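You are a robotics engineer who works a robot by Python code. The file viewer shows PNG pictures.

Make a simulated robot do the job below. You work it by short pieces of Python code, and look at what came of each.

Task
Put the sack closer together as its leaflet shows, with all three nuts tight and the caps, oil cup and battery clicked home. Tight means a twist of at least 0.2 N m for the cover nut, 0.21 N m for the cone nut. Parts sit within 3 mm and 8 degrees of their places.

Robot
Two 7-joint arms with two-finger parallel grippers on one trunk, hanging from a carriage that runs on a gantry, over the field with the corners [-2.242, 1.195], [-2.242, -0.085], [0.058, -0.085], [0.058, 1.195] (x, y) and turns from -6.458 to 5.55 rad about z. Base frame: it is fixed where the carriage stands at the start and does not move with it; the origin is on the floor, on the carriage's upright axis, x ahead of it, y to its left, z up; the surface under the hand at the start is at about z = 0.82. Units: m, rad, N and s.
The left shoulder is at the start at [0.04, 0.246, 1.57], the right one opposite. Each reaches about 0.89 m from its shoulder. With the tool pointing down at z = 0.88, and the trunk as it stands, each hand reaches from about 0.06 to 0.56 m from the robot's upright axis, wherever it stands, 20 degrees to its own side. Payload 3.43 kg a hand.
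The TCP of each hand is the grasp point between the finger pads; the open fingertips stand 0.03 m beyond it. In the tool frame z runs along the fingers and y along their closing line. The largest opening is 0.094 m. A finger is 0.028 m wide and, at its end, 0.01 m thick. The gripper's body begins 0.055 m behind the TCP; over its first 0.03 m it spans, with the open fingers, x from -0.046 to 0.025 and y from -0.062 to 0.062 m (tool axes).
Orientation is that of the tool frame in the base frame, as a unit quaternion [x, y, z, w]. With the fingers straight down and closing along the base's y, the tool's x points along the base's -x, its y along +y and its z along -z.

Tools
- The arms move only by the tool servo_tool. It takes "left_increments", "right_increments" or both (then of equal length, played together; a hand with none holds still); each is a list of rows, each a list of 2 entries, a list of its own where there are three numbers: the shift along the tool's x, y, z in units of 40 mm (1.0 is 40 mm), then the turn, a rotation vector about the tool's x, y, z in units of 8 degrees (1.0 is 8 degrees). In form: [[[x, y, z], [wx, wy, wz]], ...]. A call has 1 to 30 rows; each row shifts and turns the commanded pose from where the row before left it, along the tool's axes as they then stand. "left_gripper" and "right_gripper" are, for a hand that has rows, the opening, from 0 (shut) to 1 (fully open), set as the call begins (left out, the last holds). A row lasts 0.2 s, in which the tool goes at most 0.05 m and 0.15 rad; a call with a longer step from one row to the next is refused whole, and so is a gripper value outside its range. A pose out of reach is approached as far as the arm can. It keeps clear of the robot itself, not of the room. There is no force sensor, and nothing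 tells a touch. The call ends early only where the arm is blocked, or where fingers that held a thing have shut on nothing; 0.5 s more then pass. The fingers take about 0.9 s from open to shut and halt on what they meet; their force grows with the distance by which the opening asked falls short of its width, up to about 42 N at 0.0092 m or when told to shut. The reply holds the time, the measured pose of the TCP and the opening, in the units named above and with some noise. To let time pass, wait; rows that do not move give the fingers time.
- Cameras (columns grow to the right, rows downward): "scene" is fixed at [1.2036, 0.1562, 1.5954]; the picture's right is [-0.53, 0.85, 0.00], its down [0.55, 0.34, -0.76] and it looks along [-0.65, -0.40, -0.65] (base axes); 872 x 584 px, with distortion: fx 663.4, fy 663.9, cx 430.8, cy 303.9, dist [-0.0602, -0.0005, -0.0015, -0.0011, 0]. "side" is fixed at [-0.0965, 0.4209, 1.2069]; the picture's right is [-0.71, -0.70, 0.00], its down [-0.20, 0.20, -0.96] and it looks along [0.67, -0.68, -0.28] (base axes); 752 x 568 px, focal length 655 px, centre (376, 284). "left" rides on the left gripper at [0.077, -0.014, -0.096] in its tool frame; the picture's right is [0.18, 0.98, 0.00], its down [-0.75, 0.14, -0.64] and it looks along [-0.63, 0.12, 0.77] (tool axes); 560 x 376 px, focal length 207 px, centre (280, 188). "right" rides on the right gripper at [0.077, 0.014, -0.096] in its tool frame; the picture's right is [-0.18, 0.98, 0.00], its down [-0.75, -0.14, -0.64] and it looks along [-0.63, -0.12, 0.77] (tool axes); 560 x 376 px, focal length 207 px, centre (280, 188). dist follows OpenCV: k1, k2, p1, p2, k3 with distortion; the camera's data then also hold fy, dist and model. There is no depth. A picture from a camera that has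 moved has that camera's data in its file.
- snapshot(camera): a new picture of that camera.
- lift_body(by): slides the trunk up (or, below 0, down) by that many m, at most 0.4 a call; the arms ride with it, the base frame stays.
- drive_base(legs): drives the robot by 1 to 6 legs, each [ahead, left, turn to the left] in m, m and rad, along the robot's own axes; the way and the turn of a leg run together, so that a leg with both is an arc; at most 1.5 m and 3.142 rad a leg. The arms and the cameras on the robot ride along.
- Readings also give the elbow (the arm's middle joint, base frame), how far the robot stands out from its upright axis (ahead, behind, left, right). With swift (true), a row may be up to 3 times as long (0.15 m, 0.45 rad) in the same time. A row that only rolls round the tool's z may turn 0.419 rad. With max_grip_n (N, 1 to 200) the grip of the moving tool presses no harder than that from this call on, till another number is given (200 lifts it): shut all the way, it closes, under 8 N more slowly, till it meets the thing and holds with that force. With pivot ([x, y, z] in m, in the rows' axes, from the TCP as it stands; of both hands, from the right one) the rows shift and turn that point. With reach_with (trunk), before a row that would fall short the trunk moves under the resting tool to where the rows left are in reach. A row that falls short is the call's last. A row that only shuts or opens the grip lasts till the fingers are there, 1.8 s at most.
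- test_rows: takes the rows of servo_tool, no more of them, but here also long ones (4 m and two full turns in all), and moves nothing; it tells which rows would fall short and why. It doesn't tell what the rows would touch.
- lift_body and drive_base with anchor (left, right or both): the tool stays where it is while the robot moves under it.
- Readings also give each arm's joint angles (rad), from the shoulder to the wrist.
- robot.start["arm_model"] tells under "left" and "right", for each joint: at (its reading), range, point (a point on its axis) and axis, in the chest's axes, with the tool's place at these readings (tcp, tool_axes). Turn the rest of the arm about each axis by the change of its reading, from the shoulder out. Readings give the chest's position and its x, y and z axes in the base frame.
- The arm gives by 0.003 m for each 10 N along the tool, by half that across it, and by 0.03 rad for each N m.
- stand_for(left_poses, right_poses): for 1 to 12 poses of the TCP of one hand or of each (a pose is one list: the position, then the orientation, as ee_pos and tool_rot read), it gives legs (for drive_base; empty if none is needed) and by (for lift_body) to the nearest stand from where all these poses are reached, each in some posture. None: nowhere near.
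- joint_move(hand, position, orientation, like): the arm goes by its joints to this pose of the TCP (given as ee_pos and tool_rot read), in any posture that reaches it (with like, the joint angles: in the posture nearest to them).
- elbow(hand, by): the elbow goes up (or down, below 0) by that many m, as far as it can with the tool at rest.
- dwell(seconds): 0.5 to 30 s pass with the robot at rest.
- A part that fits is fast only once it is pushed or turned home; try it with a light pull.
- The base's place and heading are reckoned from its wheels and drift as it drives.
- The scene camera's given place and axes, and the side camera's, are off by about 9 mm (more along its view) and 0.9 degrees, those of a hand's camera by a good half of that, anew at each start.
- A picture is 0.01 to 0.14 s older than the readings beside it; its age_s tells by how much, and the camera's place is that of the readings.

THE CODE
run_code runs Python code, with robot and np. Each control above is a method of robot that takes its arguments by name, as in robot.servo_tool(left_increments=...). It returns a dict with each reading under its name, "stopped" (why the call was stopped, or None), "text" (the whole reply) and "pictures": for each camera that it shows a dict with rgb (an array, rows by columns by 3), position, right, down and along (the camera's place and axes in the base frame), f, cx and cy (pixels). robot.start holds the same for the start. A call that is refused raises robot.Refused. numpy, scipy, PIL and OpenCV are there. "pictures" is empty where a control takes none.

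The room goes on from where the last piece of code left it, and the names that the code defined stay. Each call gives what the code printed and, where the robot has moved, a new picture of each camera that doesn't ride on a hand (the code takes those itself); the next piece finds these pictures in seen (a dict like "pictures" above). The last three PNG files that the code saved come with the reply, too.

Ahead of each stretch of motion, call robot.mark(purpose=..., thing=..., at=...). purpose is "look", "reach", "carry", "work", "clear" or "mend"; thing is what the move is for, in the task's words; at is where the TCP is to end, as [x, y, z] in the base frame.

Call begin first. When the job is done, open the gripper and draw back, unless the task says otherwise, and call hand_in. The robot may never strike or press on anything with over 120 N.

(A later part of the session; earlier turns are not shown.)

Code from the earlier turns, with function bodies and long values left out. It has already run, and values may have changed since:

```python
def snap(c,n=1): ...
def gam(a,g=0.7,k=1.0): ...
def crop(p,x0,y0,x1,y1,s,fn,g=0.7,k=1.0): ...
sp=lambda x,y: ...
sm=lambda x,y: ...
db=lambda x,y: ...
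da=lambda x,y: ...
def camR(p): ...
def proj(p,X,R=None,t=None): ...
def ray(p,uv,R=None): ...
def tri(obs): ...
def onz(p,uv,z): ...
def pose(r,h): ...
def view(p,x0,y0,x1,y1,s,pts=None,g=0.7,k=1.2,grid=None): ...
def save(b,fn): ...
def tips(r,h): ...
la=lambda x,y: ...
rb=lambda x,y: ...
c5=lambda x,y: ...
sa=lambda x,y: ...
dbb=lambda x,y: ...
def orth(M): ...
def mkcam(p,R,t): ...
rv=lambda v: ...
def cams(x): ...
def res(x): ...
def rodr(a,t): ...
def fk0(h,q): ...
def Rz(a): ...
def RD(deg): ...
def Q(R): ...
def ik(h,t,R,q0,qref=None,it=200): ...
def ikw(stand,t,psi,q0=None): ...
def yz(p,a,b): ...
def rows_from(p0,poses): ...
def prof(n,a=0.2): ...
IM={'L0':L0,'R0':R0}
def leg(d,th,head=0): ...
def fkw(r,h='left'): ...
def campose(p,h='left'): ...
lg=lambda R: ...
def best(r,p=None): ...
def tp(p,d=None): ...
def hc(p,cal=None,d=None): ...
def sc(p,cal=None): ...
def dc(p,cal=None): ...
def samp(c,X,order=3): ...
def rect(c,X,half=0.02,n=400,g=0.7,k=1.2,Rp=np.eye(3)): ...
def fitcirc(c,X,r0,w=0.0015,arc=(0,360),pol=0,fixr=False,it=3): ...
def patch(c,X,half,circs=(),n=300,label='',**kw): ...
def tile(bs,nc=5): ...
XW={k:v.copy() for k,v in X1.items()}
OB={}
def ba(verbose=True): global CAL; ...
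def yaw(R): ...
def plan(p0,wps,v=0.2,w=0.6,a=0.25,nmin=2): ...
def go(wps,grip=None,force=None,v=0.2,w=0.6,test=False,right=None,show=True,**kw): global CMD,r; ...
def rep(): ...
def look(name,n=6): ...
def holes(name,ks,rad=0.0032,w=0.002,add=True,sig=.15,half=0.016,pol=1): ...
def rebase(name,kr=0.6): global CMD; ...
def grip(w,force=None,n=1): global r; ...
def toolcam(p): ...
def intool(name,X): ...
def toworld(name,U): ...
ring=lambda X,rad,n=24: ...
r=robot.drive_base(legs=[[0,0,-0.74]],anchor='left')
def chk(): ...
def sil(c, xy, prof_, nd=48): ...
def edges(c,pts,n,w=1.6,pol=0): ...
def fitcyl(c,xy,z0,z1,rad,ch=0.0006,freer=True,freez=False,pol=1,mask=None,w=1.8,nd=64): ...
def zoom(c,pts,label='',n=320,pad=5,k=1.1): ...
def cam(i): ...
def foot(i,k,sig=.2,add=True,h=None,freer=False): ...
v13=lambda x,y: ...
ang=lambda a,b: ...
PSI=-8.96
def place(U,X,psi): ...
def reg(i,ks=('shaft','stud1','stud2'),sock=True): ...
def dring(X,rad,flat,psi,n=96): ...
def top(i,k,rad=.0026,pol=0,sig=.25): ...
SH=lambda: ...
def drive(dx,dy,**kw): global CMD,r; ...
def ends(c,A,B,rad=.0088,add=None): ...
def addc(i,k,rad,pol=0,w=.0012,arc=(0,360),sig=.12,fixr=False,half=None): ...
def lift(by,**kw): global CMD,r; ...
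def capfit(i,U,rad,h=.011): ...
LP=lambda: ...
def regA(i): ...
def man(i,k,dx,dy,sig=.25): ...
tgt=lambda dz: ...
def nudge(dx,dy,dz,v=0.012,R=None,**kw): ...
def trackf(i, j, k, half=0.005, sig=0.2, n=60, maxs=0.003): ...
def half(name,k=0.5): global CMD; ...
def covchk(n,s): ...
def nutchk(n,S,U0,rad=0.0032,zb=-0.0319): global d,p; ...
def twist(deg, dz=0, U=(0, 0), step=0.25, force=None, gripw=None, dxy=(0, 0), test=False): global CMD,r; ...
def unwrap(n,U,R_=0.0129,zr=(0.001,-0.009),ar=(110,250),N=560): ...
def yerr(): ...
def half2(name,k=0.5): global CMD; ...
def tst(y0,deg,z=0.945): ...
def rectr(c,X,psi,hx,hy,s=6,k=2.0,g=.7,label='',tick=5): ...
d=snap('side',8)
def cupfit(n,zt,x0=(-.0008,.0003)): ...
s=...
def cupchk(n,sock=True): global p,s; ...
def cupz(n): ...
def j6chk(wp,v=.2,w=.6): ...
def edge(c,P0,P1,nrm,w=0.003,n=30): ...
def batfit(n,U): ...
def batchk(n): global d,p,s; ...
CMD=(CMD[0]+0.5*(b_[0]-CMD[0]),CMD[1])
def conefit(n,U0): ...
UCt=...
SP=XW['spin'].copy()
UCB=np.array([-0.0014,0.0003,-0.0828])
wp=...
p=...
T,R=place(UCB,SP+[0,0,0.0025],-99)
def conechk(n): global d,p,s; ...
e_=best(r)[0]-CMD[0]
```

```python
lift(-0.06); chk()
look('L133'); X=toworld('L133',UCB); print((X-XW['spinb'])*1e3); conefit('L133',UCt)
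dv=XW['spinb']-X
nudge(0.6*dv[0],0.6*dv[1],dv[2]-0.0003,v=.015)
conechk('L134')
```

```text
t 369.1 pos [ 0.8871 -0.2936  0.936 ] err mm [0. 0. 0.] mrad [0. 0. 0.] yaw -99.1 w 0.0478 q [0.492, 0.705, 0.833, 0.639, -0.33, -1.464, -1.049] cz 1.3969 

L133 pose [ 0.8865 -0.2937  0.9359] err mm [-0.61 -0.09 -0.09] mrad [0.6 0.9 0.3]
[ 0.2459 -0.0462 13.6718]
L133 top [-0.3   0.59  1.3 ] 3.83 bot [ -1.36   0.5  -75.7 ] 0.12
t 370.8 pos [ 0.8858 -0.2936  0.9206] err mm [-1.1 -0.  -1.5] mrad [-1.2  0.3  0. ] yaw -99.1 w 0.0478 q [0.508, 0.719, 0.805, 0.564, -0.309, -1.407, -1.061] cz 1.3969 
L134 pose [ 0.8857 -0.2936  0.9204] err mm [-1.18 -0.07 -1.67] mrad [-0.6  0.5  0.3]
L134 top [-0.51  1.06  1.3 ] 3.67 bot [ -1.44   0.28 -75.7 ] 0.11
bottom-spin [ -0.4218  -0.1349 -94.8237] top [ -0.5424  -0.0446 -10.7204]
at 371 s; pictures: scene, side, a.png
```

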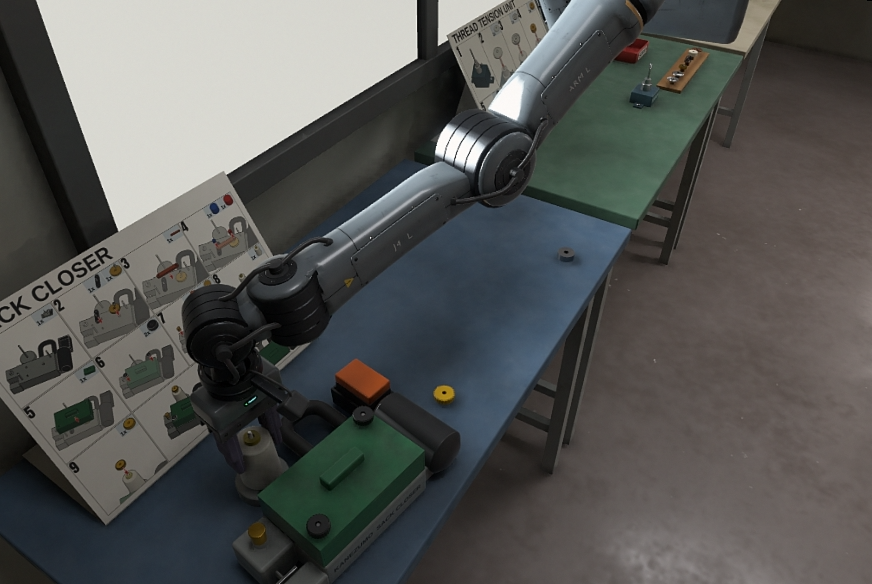

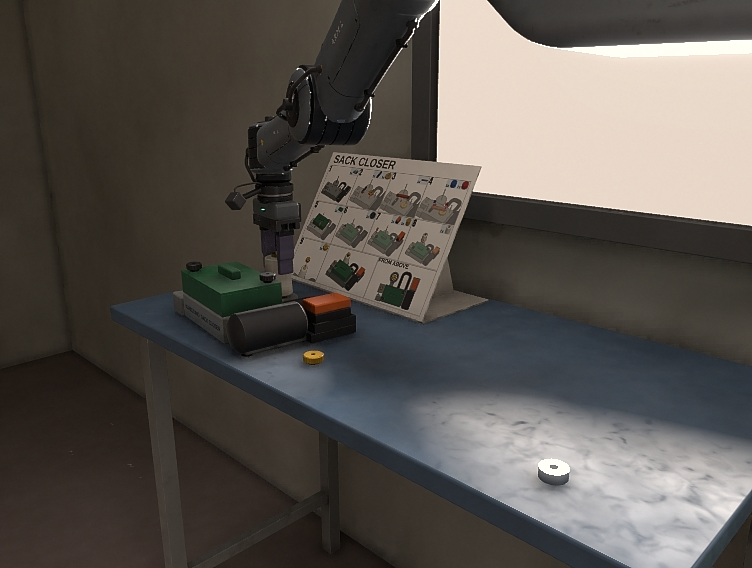

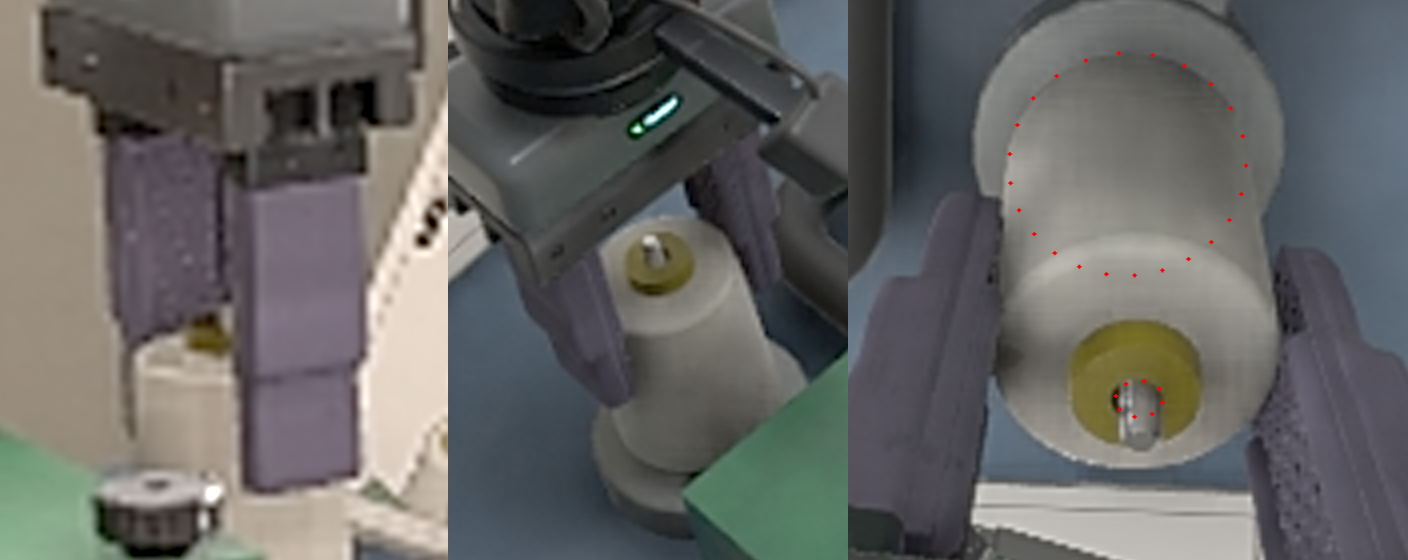

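```python
nudge(0.0004,0,-0.002,v=.008)
robot.mark(purpose='clear',thing='thread cone',at=[SP[0],SP[1],1.0])
grip(0.064,15)
p=look('L135')
lift(0.08)
p=look('L136'); s=snap('scene',8); IM['S5']=s
XW['ctop']=np.array([SP[0],SP[1],0.922]); bs=[]
for n in ('L135','L136'):
    bs.append(addc(n,'ctop',.0101,pol=0,w=.002,arc=(170,370)))
    bs.append(patch(cam(n),SP,.008,[(SP,.0021)],n=300,label=n,k=1.2))
bs.append(patch(sc(s),XW['ctop'],.013,[fitcirc(sc(s),XW['ctop'],.0101,.002,arc=(120,350),it=4)[:2]],n=300,k=2)); print(fitcirc(sc(s),XW['ctop'],.0101,.002,arc=(120,350),it=4)); del IM['S5']
save(tile(bs,5),'a.png')
Y=XW['ynut'].copy(); print(Y)
wp=[([0.83,-0.275,1.0],RD(-60)),([0.72,-0.225,0.985],RD(0)),([0.645,-0.175,0.945],RD(55)),([Y[0],Y[1],0.90],RD(81))]
j6chk(wp,.18,.72); go(wp,v=.18,w=.72,test=True)
save(tile([rectr(cam(n),Y,PSI,60,45,5,label=n,k=1.4) for n in ('L69','L122','S')],3),'b.png')
```

```text
t 371.5 pos [ 0.8875 -0.2938  0.9211] err mm [ 0.2 -0.2  1. ] mrad [1.7 2.5 3.1] yaw -98.9 w 0.0478 q [0.52, 0.73, 0.794, 0.538, -0.3, -1.398, -1.066] cz 1.397 
t 372.3 pos [ 0.8876 -0.2933  0.9181] err mm [ 0.3  0.2 -1.9] mrad [1.7 2.5 3.1] yaw -98.9 w 0.064 q [0.524, 0.733, 0.789, 0.525, -0.295, -1.389, -1.07] cz 1.3968 
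L135 pose [ 0.887  -0.2938  0.9183] err mm [-0.29 -0.23 -1.74] mrad [1.4 2.3 2.4]
t 373.9 pos [ 0.8877 -0.2948  0.9996] err mm [0. 0. 0.] mrad [0. 0. 0.] yaw -99.0 w 0.064 q [0.522, 0.73, 0.792, 0.534, -0.288, -1.395, -1.079] cz 1.4772 

L136 pose [ 0.8878 -0.2945  0.9991] err mm [ 0.15  0.34 -0.49] mrad [-0.4 -0.4 -0.3]
L135 ctop [ 0.8876 -0.2938  0.922 ] [ 0.75 -1.46] 9.95 0.06
L136 ctop [ 0.8885 -0.294   0.922 ] [ 1.67 -1.71] 10.03 0.06
(array([ 0.8871, -0.2935,  0.922 ]), np.float64(0.01016369674288045), 0.20939417881118327)
[ 0.6301 -0.1646  0.8319]
-1.44/-74 -1.49/-66 -1.53/-58 -1.57/-50 -1.60/-42 -1.63/-34 -1.66/-26 -1.68/-18 -1.70/-10 -1.71/-3 -1.72/4 -1.73/12 -1.73/20 -1.73/27 -1.73/35 -1.72/42 -1.71/50 -1.69/57 -1.68/65 -1.65/72 -1.62/80 -1.58/87 -1.54/95 -1.53/98
24 every row is in reach
at 374 s; pictures: scene, side, a.png, b.png
```

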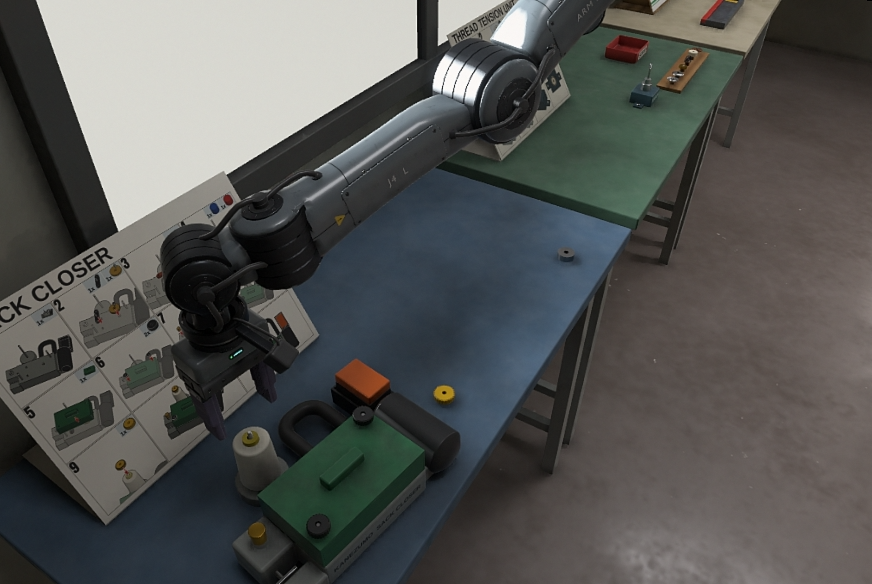

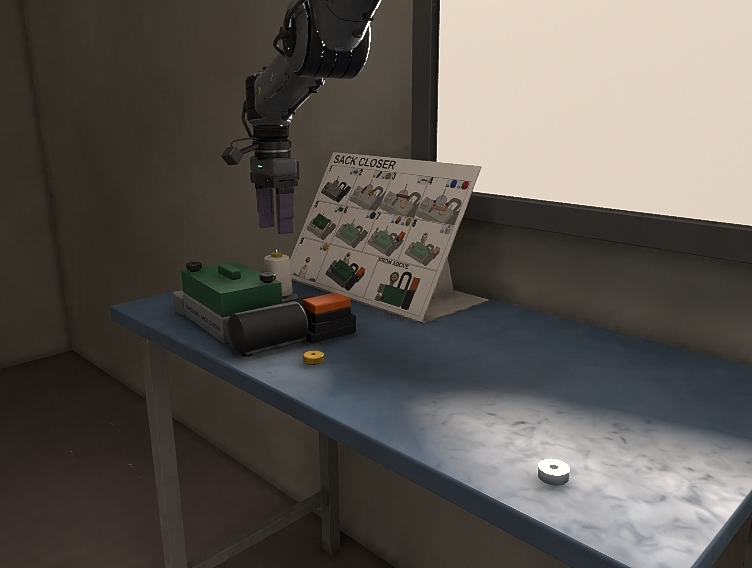

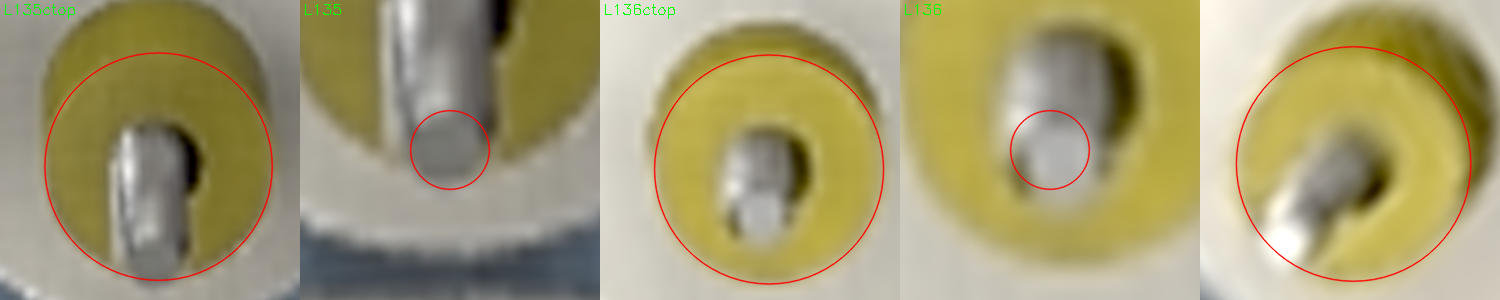

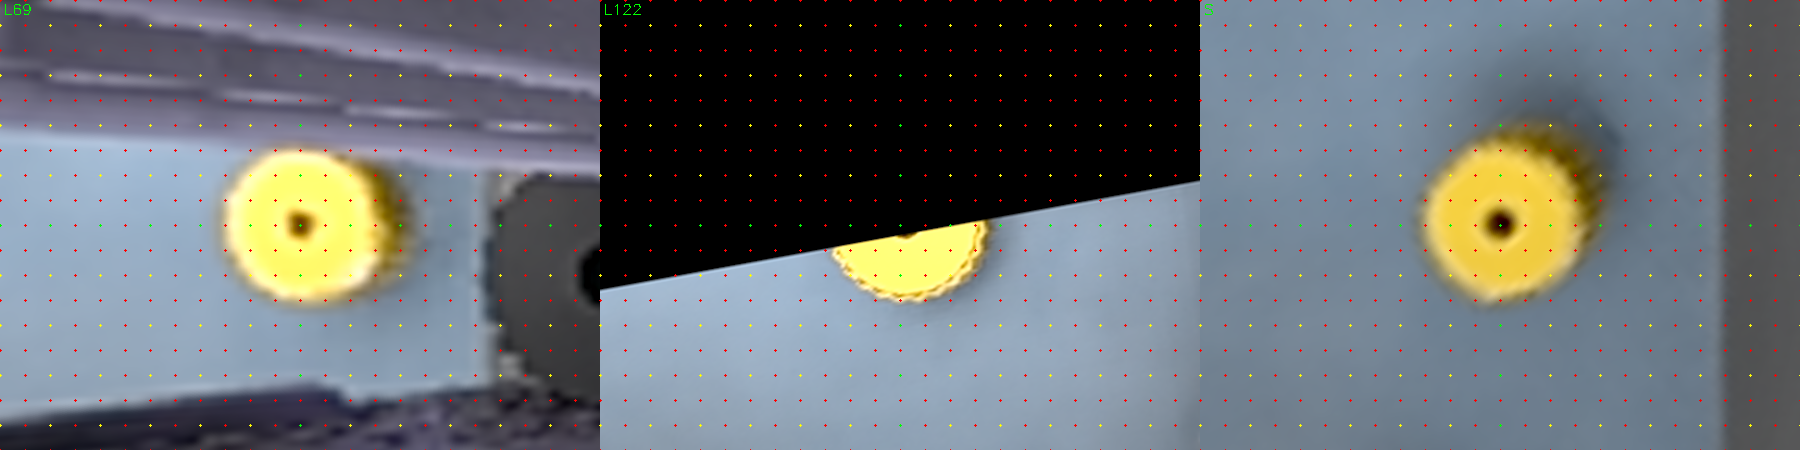

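```python
wp=[([0.83,-0.285,0.99],RD(-62)),([0.72,-0.24,0.962],RD(0)),([0.645,-0.178,0.94],RD(55)),([Y[0],Y[1],0.895],RD(81))]
j6chk(wp,.18,.72)
robot.mark(purpose='reach',thing='cone nut (yellow)',at=[Y[0],Y[1],0.851])
go(wp,v=.18,w=.72,grip=0.044); chk()
p=look('L137'); b=holes('L137',['ynut'],0.003,half=.02)
save(view(p,0,0,560,376,2),'a.png'); save(b[0],'b.png')
```

```text
-1.44/-74 -1.48/-66 -1.52/-58 -1.55/-49 -1.57/-41 -1.60/-33 -1.61/-25 -1.63/-17 -1.64/-9 -1.65/-1 -1.66/6 -1.66/14 -1.67/22 -1.67/29 -1.67/37 -1.67/44 -1.67/51 -1.66/58 -1.65/65 -1.64/73 -1.61/80 -1.57/88 -1.53/95 -1.51/98
t 379.1 pos [ 0.6292 -0.1662  0.8936] err mm [-0.9 -1.6 -1.4] mrad [-2.   3.3 -2.6] yaw 80.9 w 0.046 q [0.075, -0.08, 0.997, 1.541, 1.098, -1.454, 0.707] cz 1.4775 
L137 pose [ 0.6288 -0.1662  0.8935] err mm [-1.3  -1.6  -1.46] mrad [-2.3  3.5 -2.4]
L137 ynut [ 0.6302 -0.1645  0.8319] [0.12 0.14] r 3.14 0.07
at 379 s; pictures: scene, side, a.png, b.png
```

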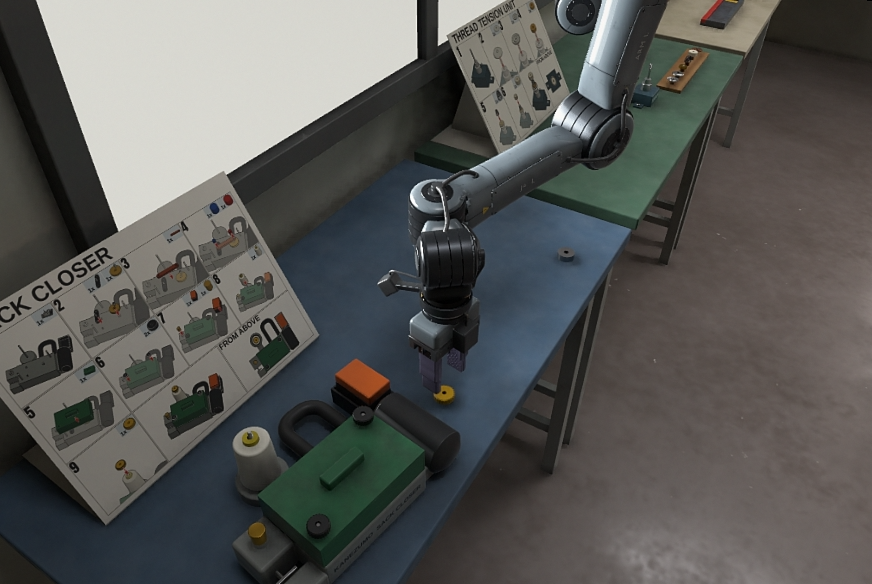

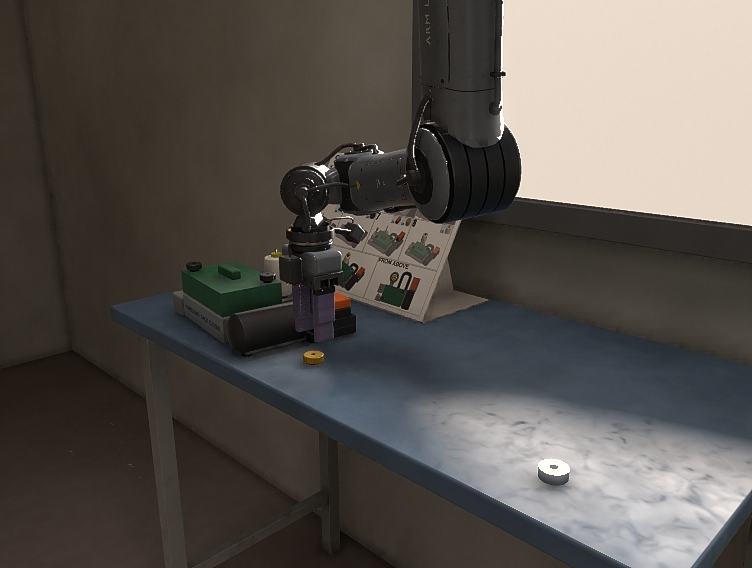

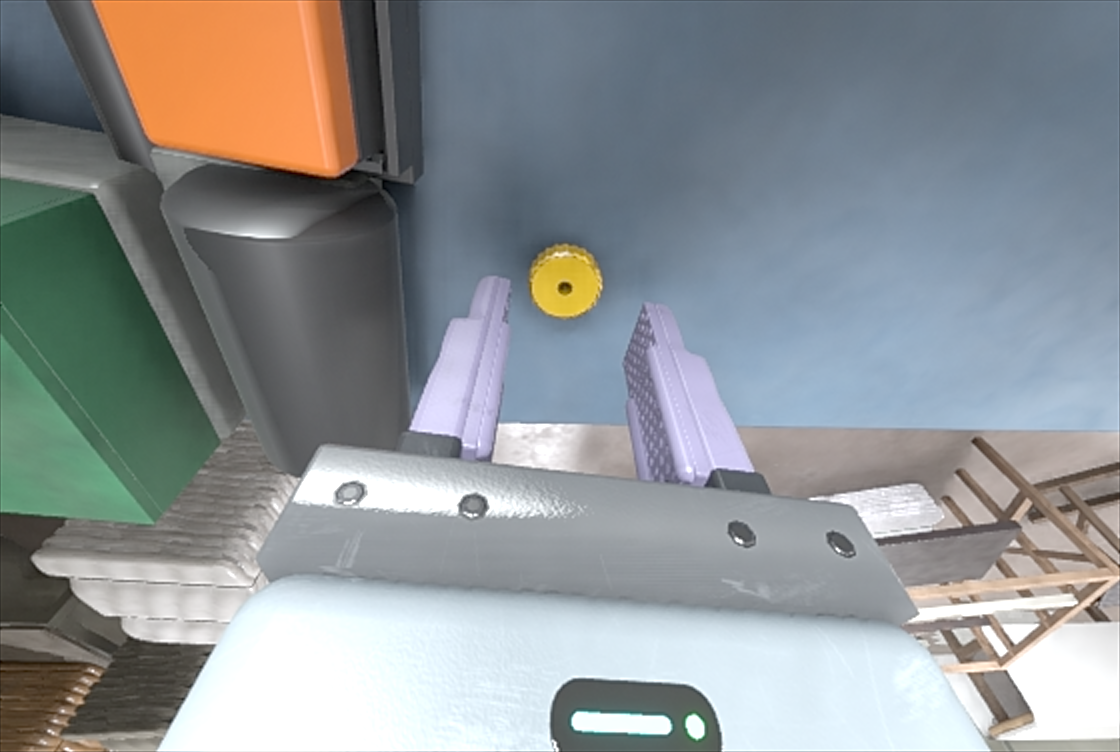

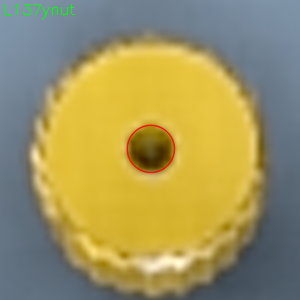

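```python
for k in [k for k in OB if k[1]=='ctop']: del OB[k]
del XW['ctop']
ba(False); Y=XW['ynut'].copy(); half2('L137',0.6)
go([([Y[0],Y[1],0.872],RD(81)),([Y[0],Y[1],0.8512],RD(81))],v=.05); chk()
p=look('L138'); b=holes('L138',['ynut'],0.00315); ba(False); u_=intool('L138',XW['ynut']); print(XW['ynut'],u_*1e3)
if abs(u_[0])<0.0013 and abs(u_[1])<0.002 and abs(u_[2]+0.019)<0.0016:
    grip(0,15)
    p=look('L139'); tc=toolcam(p); zn=XW['ynut'][2]-0.5*(tp(IM['L138'])[0][2]+tp(IM['L139'])[0][2])
    UN=fitcirc(tc,[0,0,zn],0.0032,0.0018,pol=1,it=4); print(UN[0]*1e3,UN[1:])
save(view(p,230,110,350,230,5),'a.png')
```

```text
t 380.5 pos [ 0.6309 -0.1628  0.8505] err mm [ 0.8  1.8 -0.7] mrad [-1.2  2.1 -3.1] yaw 80.8 w 0.046 q [0.206, -0.119, 1.22, 1.414, 0.888, -1.269, 0.719] cz 1.4775 
L138 pose [ 0.6304 -0.1627  0.8506] err mm [ 0.31  1.88 -0.59] mrad [-1.3  3.5 -3.1]
L138 ynut [ 0.6298 -0.164   0.8319] [-0.34  0.64] r 3.25 0.05
[ 0.6301 -0.1646  0.832 ] [ -1.5501   0.3046 -18.3759]
at 381 s; pictures: scene, side, a.png
```

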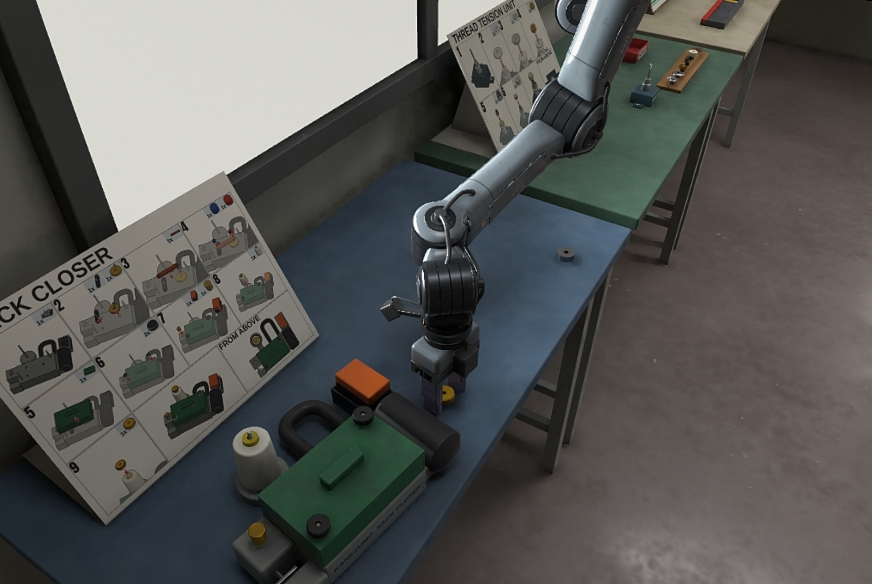

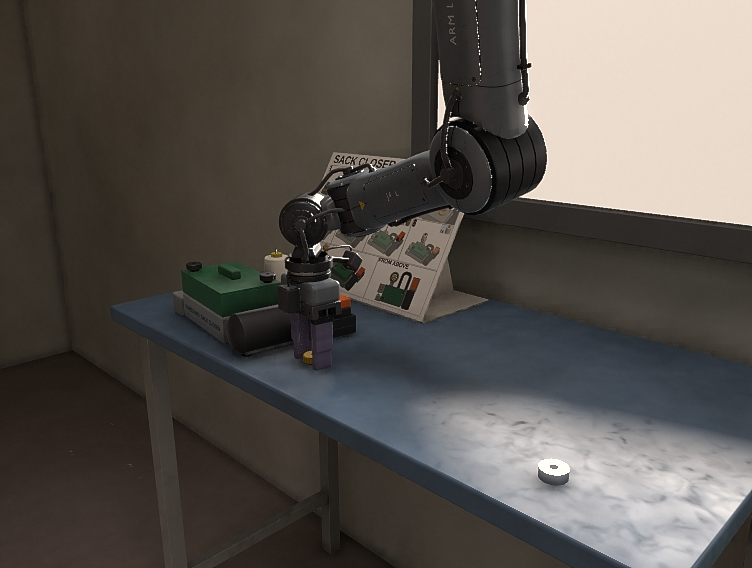

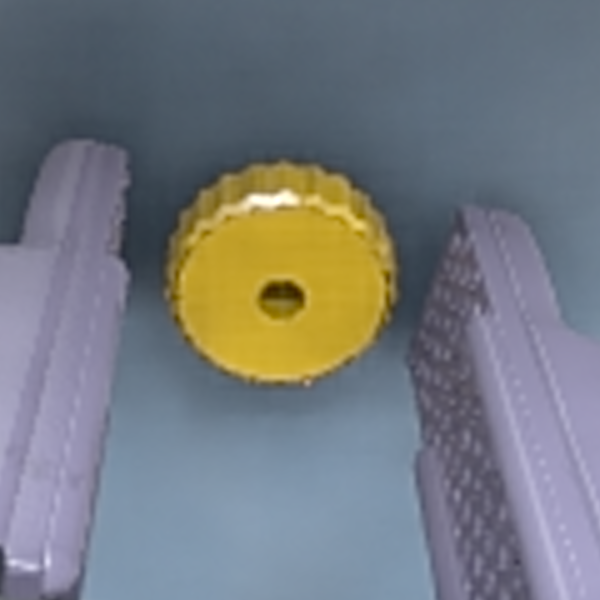

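```python
grip(0,15)
p=look('L139'); tc=toolcam(p); zn=XW['ynut'][2]-0.5*(tp(IM['L138'])[0][2]+tp(IM['L139'])[0][2]); zb=zn-0.0125
UN=fitcirc(tc,[-.0015,0,zn],0.0032,0.0018,pol=1,it=4); print(UN[0]*1e3,UN[1:]); half2('L139',0.6)
wp=[(CMD[0]+[0,-0.002,0.04],RD(84)),([0.665,-0.195,0.96],RD(110)),([0.76,-0.25,1.005],RD(145)),([0.85,-0.28,1.008],RD(165))]
if 0.027<r['left_grip_width']<0.033 and go(wp,v=.16,w=.7,test=True):
    robot.mark(purpose='carry',thing='cone nut (yellow)',at=[SP[0],SP[1],0.957])
    go(wp,v=.16,w=.7); chk(); look('L140')
    lift(-0.112,anchor='left'); look('L141')
    T,R=place([UN[0][0],UN[0][1],zb],SP+[0,0,0.038],178)
    go([(T,R)],v=.08,w=.5); chk()
    p=look('L142'); print(fitcirc(toolcam(p),UN[0],0.0032,0.0018,pol=1,it=4))
    save(view(p,0,0,560,376,2,pts=[proj(cam('L142'),SP)]),'a.png')
    save(tile([patch(cam(n),SP,.008,[(SP,.0021)],n=300,label=n,k=0.9) for n in ('L140','L141','L142')],3),'b.png')
```

```text
t 382.4 pos [ 0.6304 -0.1629  0.8504] err mm [ 0.3  1.7 -0.8] mrad [ 2.5 -4.2 -4. ] yaw 80.8 w 0.0314 q [0.206, -0.124, 1.218, 1.417, 0.888, -1.258, 0.721] cz 1.4775 
L139 pose [ 0.6303 -0.1633  0.8501] err mm [ 0.16  1.33 -1.12] mrad [ 1.6 -4.4 -4.5]
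[ -1.5223   0.2672 -18.2292] (np.float64(0.003241619429128062), 0.04616452381617964)
14 every row is in reach
t 385.7 pos [ 0.8515 -0.2777  1.0092] err mm [1.5 2.3 1.2] mrad [-0.8  1.7  3.3] yaw 165.2 w 0.0314 q [0.593, 0.559, 0.817, 0.714, 0.99, -1.443, 2.335] cz 1.4771 
L140 pose [ 0.8513 -0.2773  1.0089] err mm [1.35 2.71 0.91] mrad [0.3 1.3 2.3]
t 387.8 pos [ 0.8501 -0.2777  1.0106] err mm [0. 0. 0.] mrad [0. 0. 0.] yaw 165.0 w 0.0314 q [0.44, 0.749, 0.4, 0.946, 1.265, -2.004, 2.286] cz 1.365 

L141 pose [ 0.8502 -0.2772  1.0107] err mm [0.02 0.5  0.05] mrad [ 0.2 -0.7  0.1]
t 389.1 pos [ 0.8848 -0.2916  1.0018] err mm [-0.5  0.4  0.7] mrad [-3.2 -0.1  3.6] yaw 178.2 w 0.0314 q [0.737, 0.73, 0.538, 0.628, 1.14, -1.663, 2.485] cz 1.3652 
L142 pose [ 0.8845 -0.2915  1.0015] err mm [-0.79  0.52  0.36] mrad [-3.5 -0.1  2.8]
(array([-0.0016,  0.0002, -0.0182]), np.float64(0.0031671580376951016), 0.04878347314452314)
at 389 s; pictures: scene, side, a.png, b.png
```

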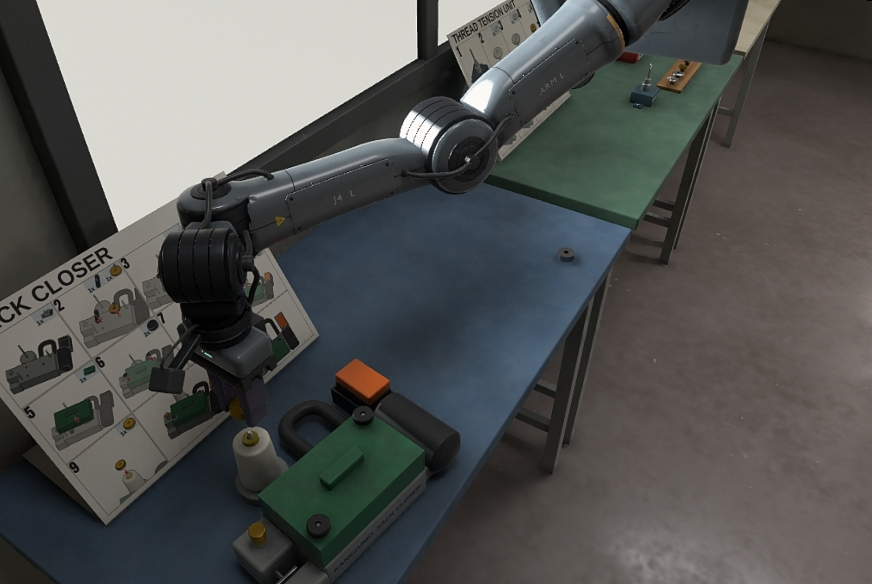

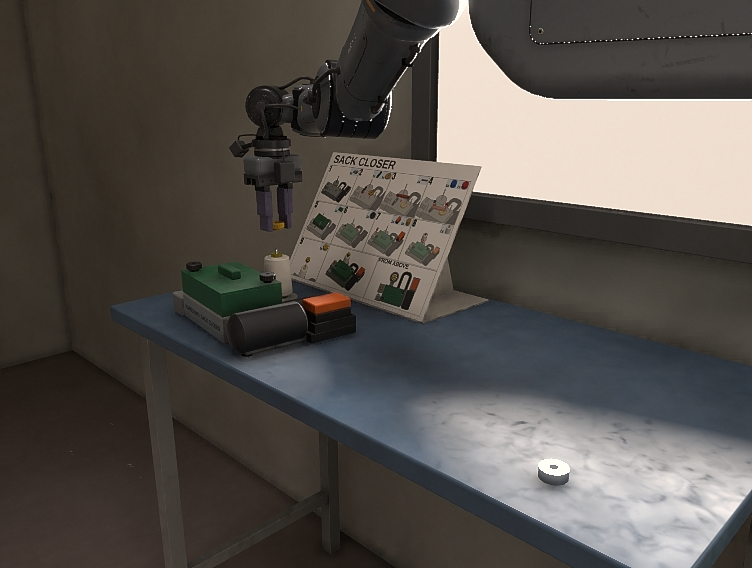

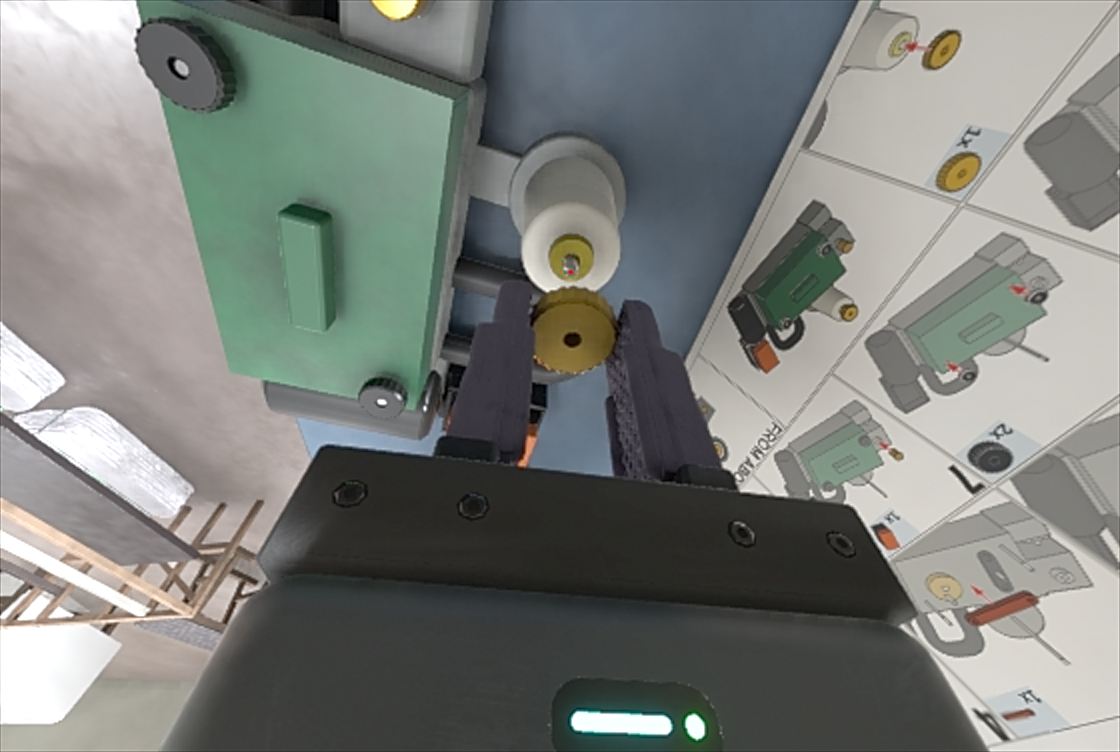

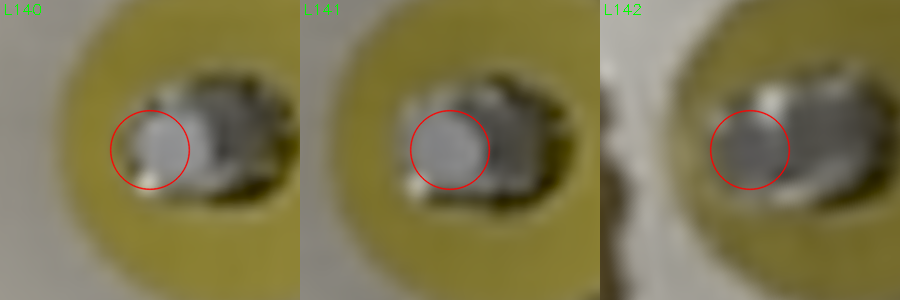

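```python
man('L140','spin',1.1,0.0); man('L141','spin',-0.15,-0.05); man('L142','spin',0.25,0.1); man('L135','spin',0,0.1); man('L136','spin',0.5,-0.3)
for n in ('L140','L141','L142'): addc(n,'nB1',.0125,pol=1,w=.0015)
ba(False); SP=XW['spin'].copy(); print(SP)
UN=fitcirc(toolcam(IM['L142']),UN[0],0.0032,0.0018,pol=1,it=4); UY=np.array([UN[0][0],UN[0][1],zb])
half2('L142',0.6)
T,R=place(UY,SP+[0,0,0.002],178)
go([(T+[0,0,0.012],R),(T,R)],v=.04); chk()
p=look('L143'); print((toworld('L143',UY)-SP)*1e3)
c=cam('L143'); save(view(p,0,0,560,376,2,pts=[proj(c,XW[k]) for k in ('spin','stud1','stud2')]),'a.png')
save(tile([patch(cam(n),XW['stud2'],.008,[(XW['stud2'],.0021)],n=300,label=n,k=0.9) for n in ('L142','L143')]+[patch(cam(n),XW['spinb'],.04,[(XW['spinb'],.033)],n=300,label=n,k=1.2) for n in ('L142','L143')],4),'b.png')
for n in ('L142','L143'): print(fitcirc(cam(n),XW['spinb']-[0,0,.001],.033,.002,arc=(-100,50),it=4,pol=-1))
```

```text
L140 nB1 [ 0.938  -0.1476  0.9225] [ 1.23 -0.28] 12.58 0.18
L141 nB1 [ 0.9366 -0.1473  0.9225] [-0.13  0.04] 12.66 0.17
L142 nB1 [ 0.937  -0.1472  0.9225] [0.26 0.12] 12.62 0.13
[ 0.8869 -0.2923  0.9324]
t 390.8 pos [ 0.8862 -0.2919  0.9645] err mm [ 0.9  0.2 -0.7] mrad [-2.5 -0.7  1.1] yaw 178.1 w 0.0314 q [0.761, 0.695, 0.675, 0.553, 1.016, -1.492, 2.553] cz 1.3653 
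L143 pose [ 0.886  -0.2922  0.9646] err mm [ 0.7  -0.12 -0.56] mrad [-3.2 -0.5  1.7]
[ 0.722  -0.2156  1.4451]
(array([ 0.8874, -0.293 ,  0.8384]), np.float64(0.03489272627971946), 0.15823172831651888)
(array([ 0.8871, -0.293 ,  0.8384]), np.float64(0.035104345934640395), 0.12949623348722383)
at 391 s; pictures: scene, side, a.png, b.png
```

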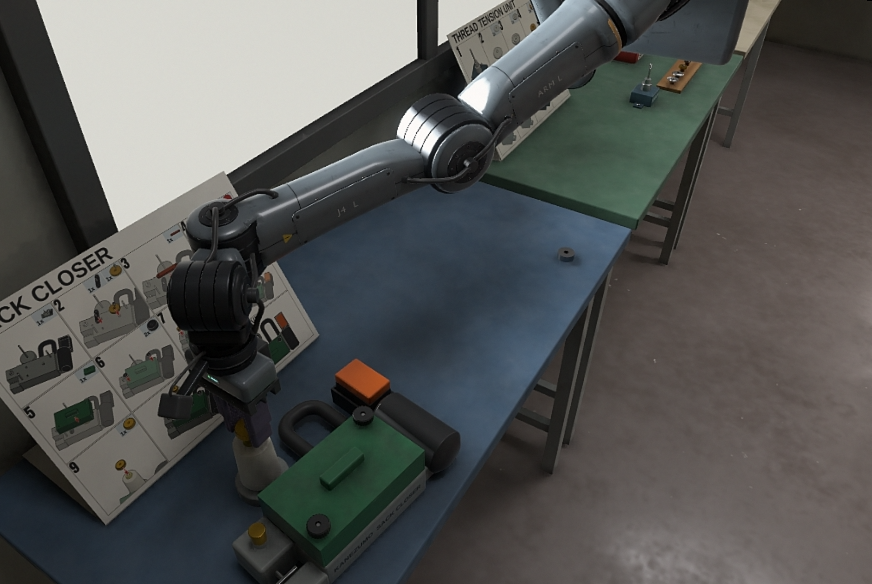

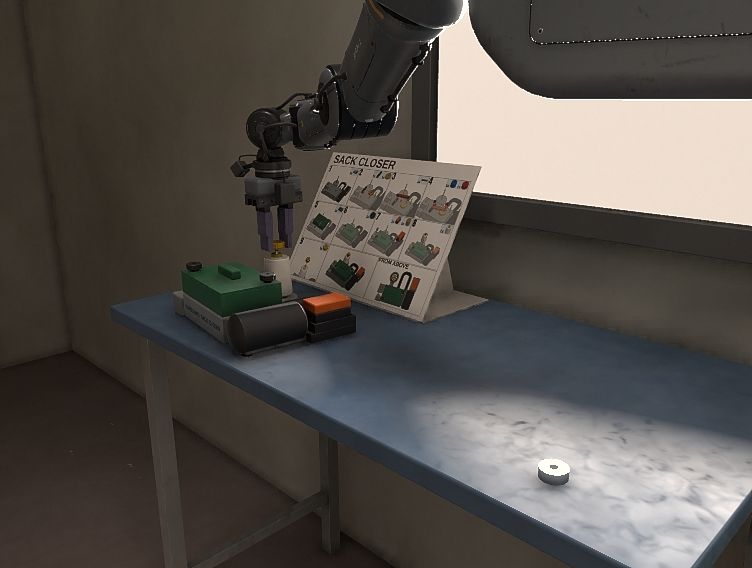

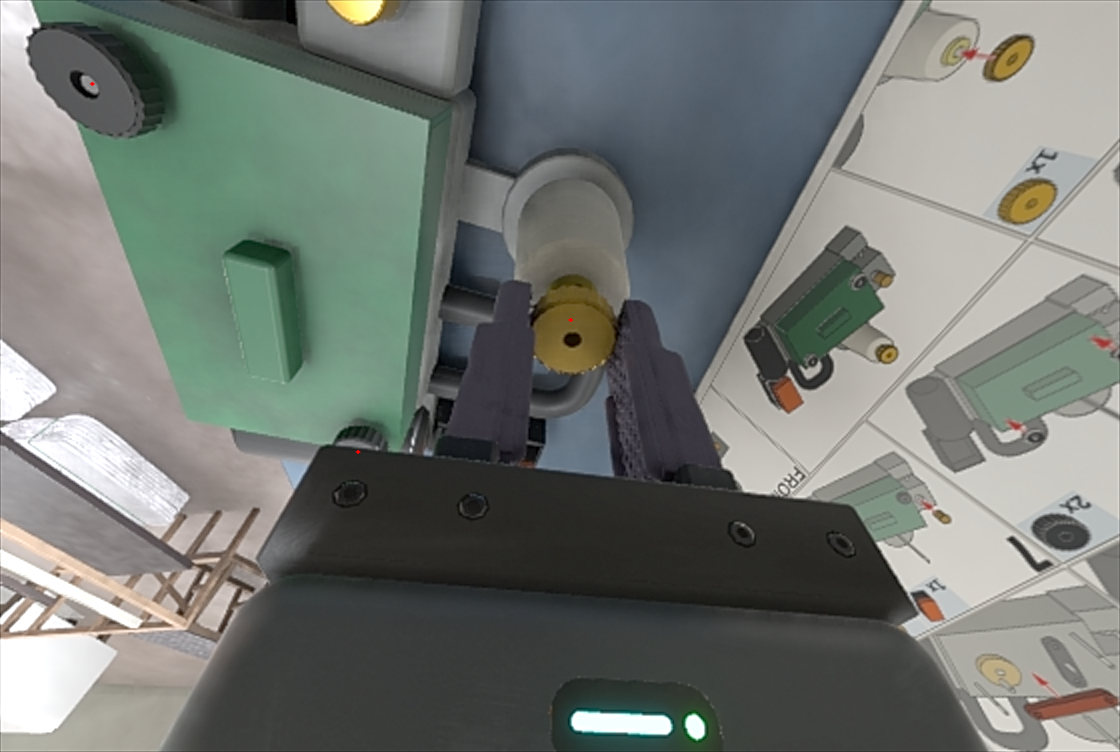

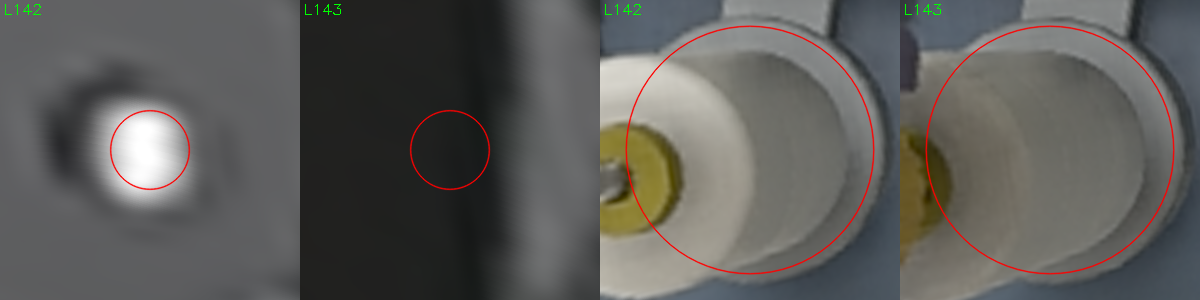

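```python
go([(CMD[0]+[-0.0007,0.0001,-0.001],CMD[1]),(CMD[0]+[-0.0007,0.0001,-0.0075],CMD[1])],v=.009); chk()
nutchk('L144',SP,UN[0],zb=zb)
twist(405,-0.001,(-0.0015,0.0002),0.27,test=True)
```

```text
t 392.2 pos [ 0.8844 -0.2925  0.9597] err mm [-0.2 -0.6  2.1] mrad [-2.9  0.2  3. ] yaw 178.2 w 0.0314 q [0.759, 0.689, 0.691, 0.548, 1.007, -1.477, 2.559] cz 1.3654 
L144 pose [ 0.8841 -0.2921  0.9599] err mm [-0.43 -0.13  2.25] mrad [-3.2 -0.   2.8]
in hand [ -2.0548   0.2276 -18.2292] (np.float64(0.0031241790599466244), 0.04653931892466123)
bottom-stud [-1.133  -0.1257 -3.2447] [6.283, -0.698]
28 every row is in reach
at 392 s; pictures: scene, side, a.png
```

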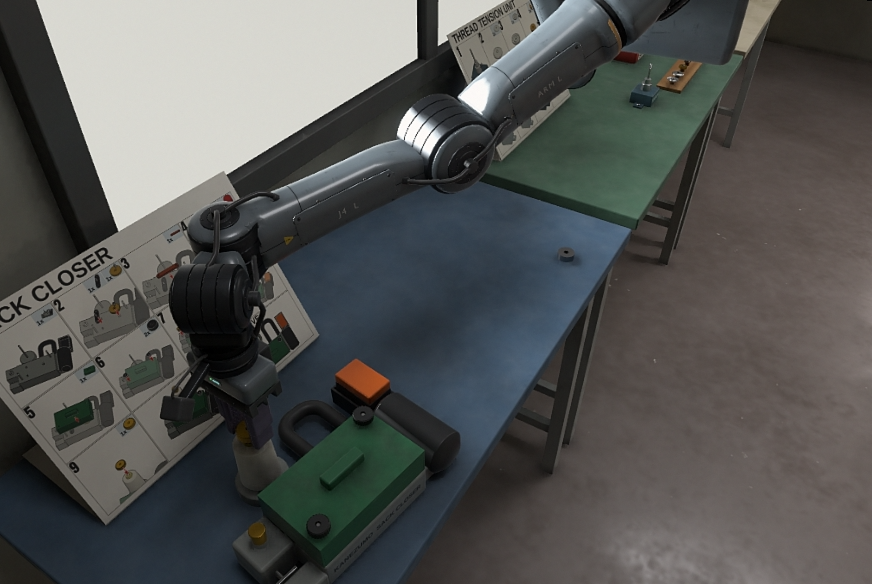

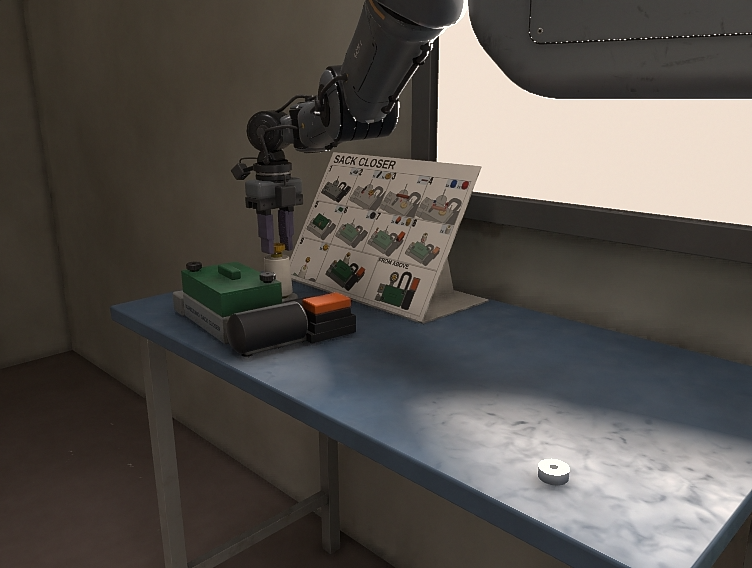

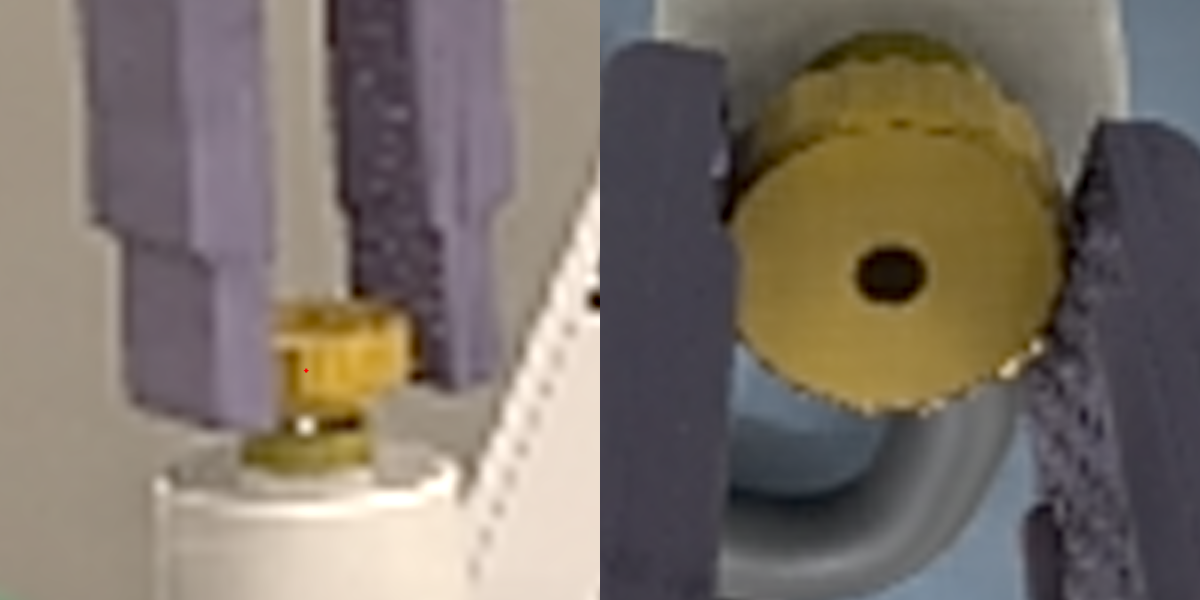

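```python
robot.mark(purpose='work',thing='cone nut (yellow): screw it tight',at=[SP[0],SP[1],0.953])
twist(405,-0.001,(-0.002,0.0001),0.27,dxy=(0.0002,0)); chk()
nutchk('L145',SP,UN[0],zb=zb)
```

```text
t 398.2 pos [ 0.8858 -0.2903  0.9573] err mm [0.3 0.3 0.6] mrad [-0.5  0.8  0.8] yaw 133.0 w 0.031 q [0.73, 1.004, 0.337, 0.26, -1.145, -1.147, -2.461] cz 1.3655 
L145 pose [ 0.8858 -0.2902  0.9573] err mm [0.36 0.42 0.71] mrad [-1.1  0.8  0.5]
in hand [ -1.2006   0.4143 -18.2292] (np.float64(0.0031491426307691684), 0.05029165051770934)
bottom-stud [-0.138   0.7888 -5.7865] [0.524, -6.283]
at 398 s; pictures: scene, side, a.png
```

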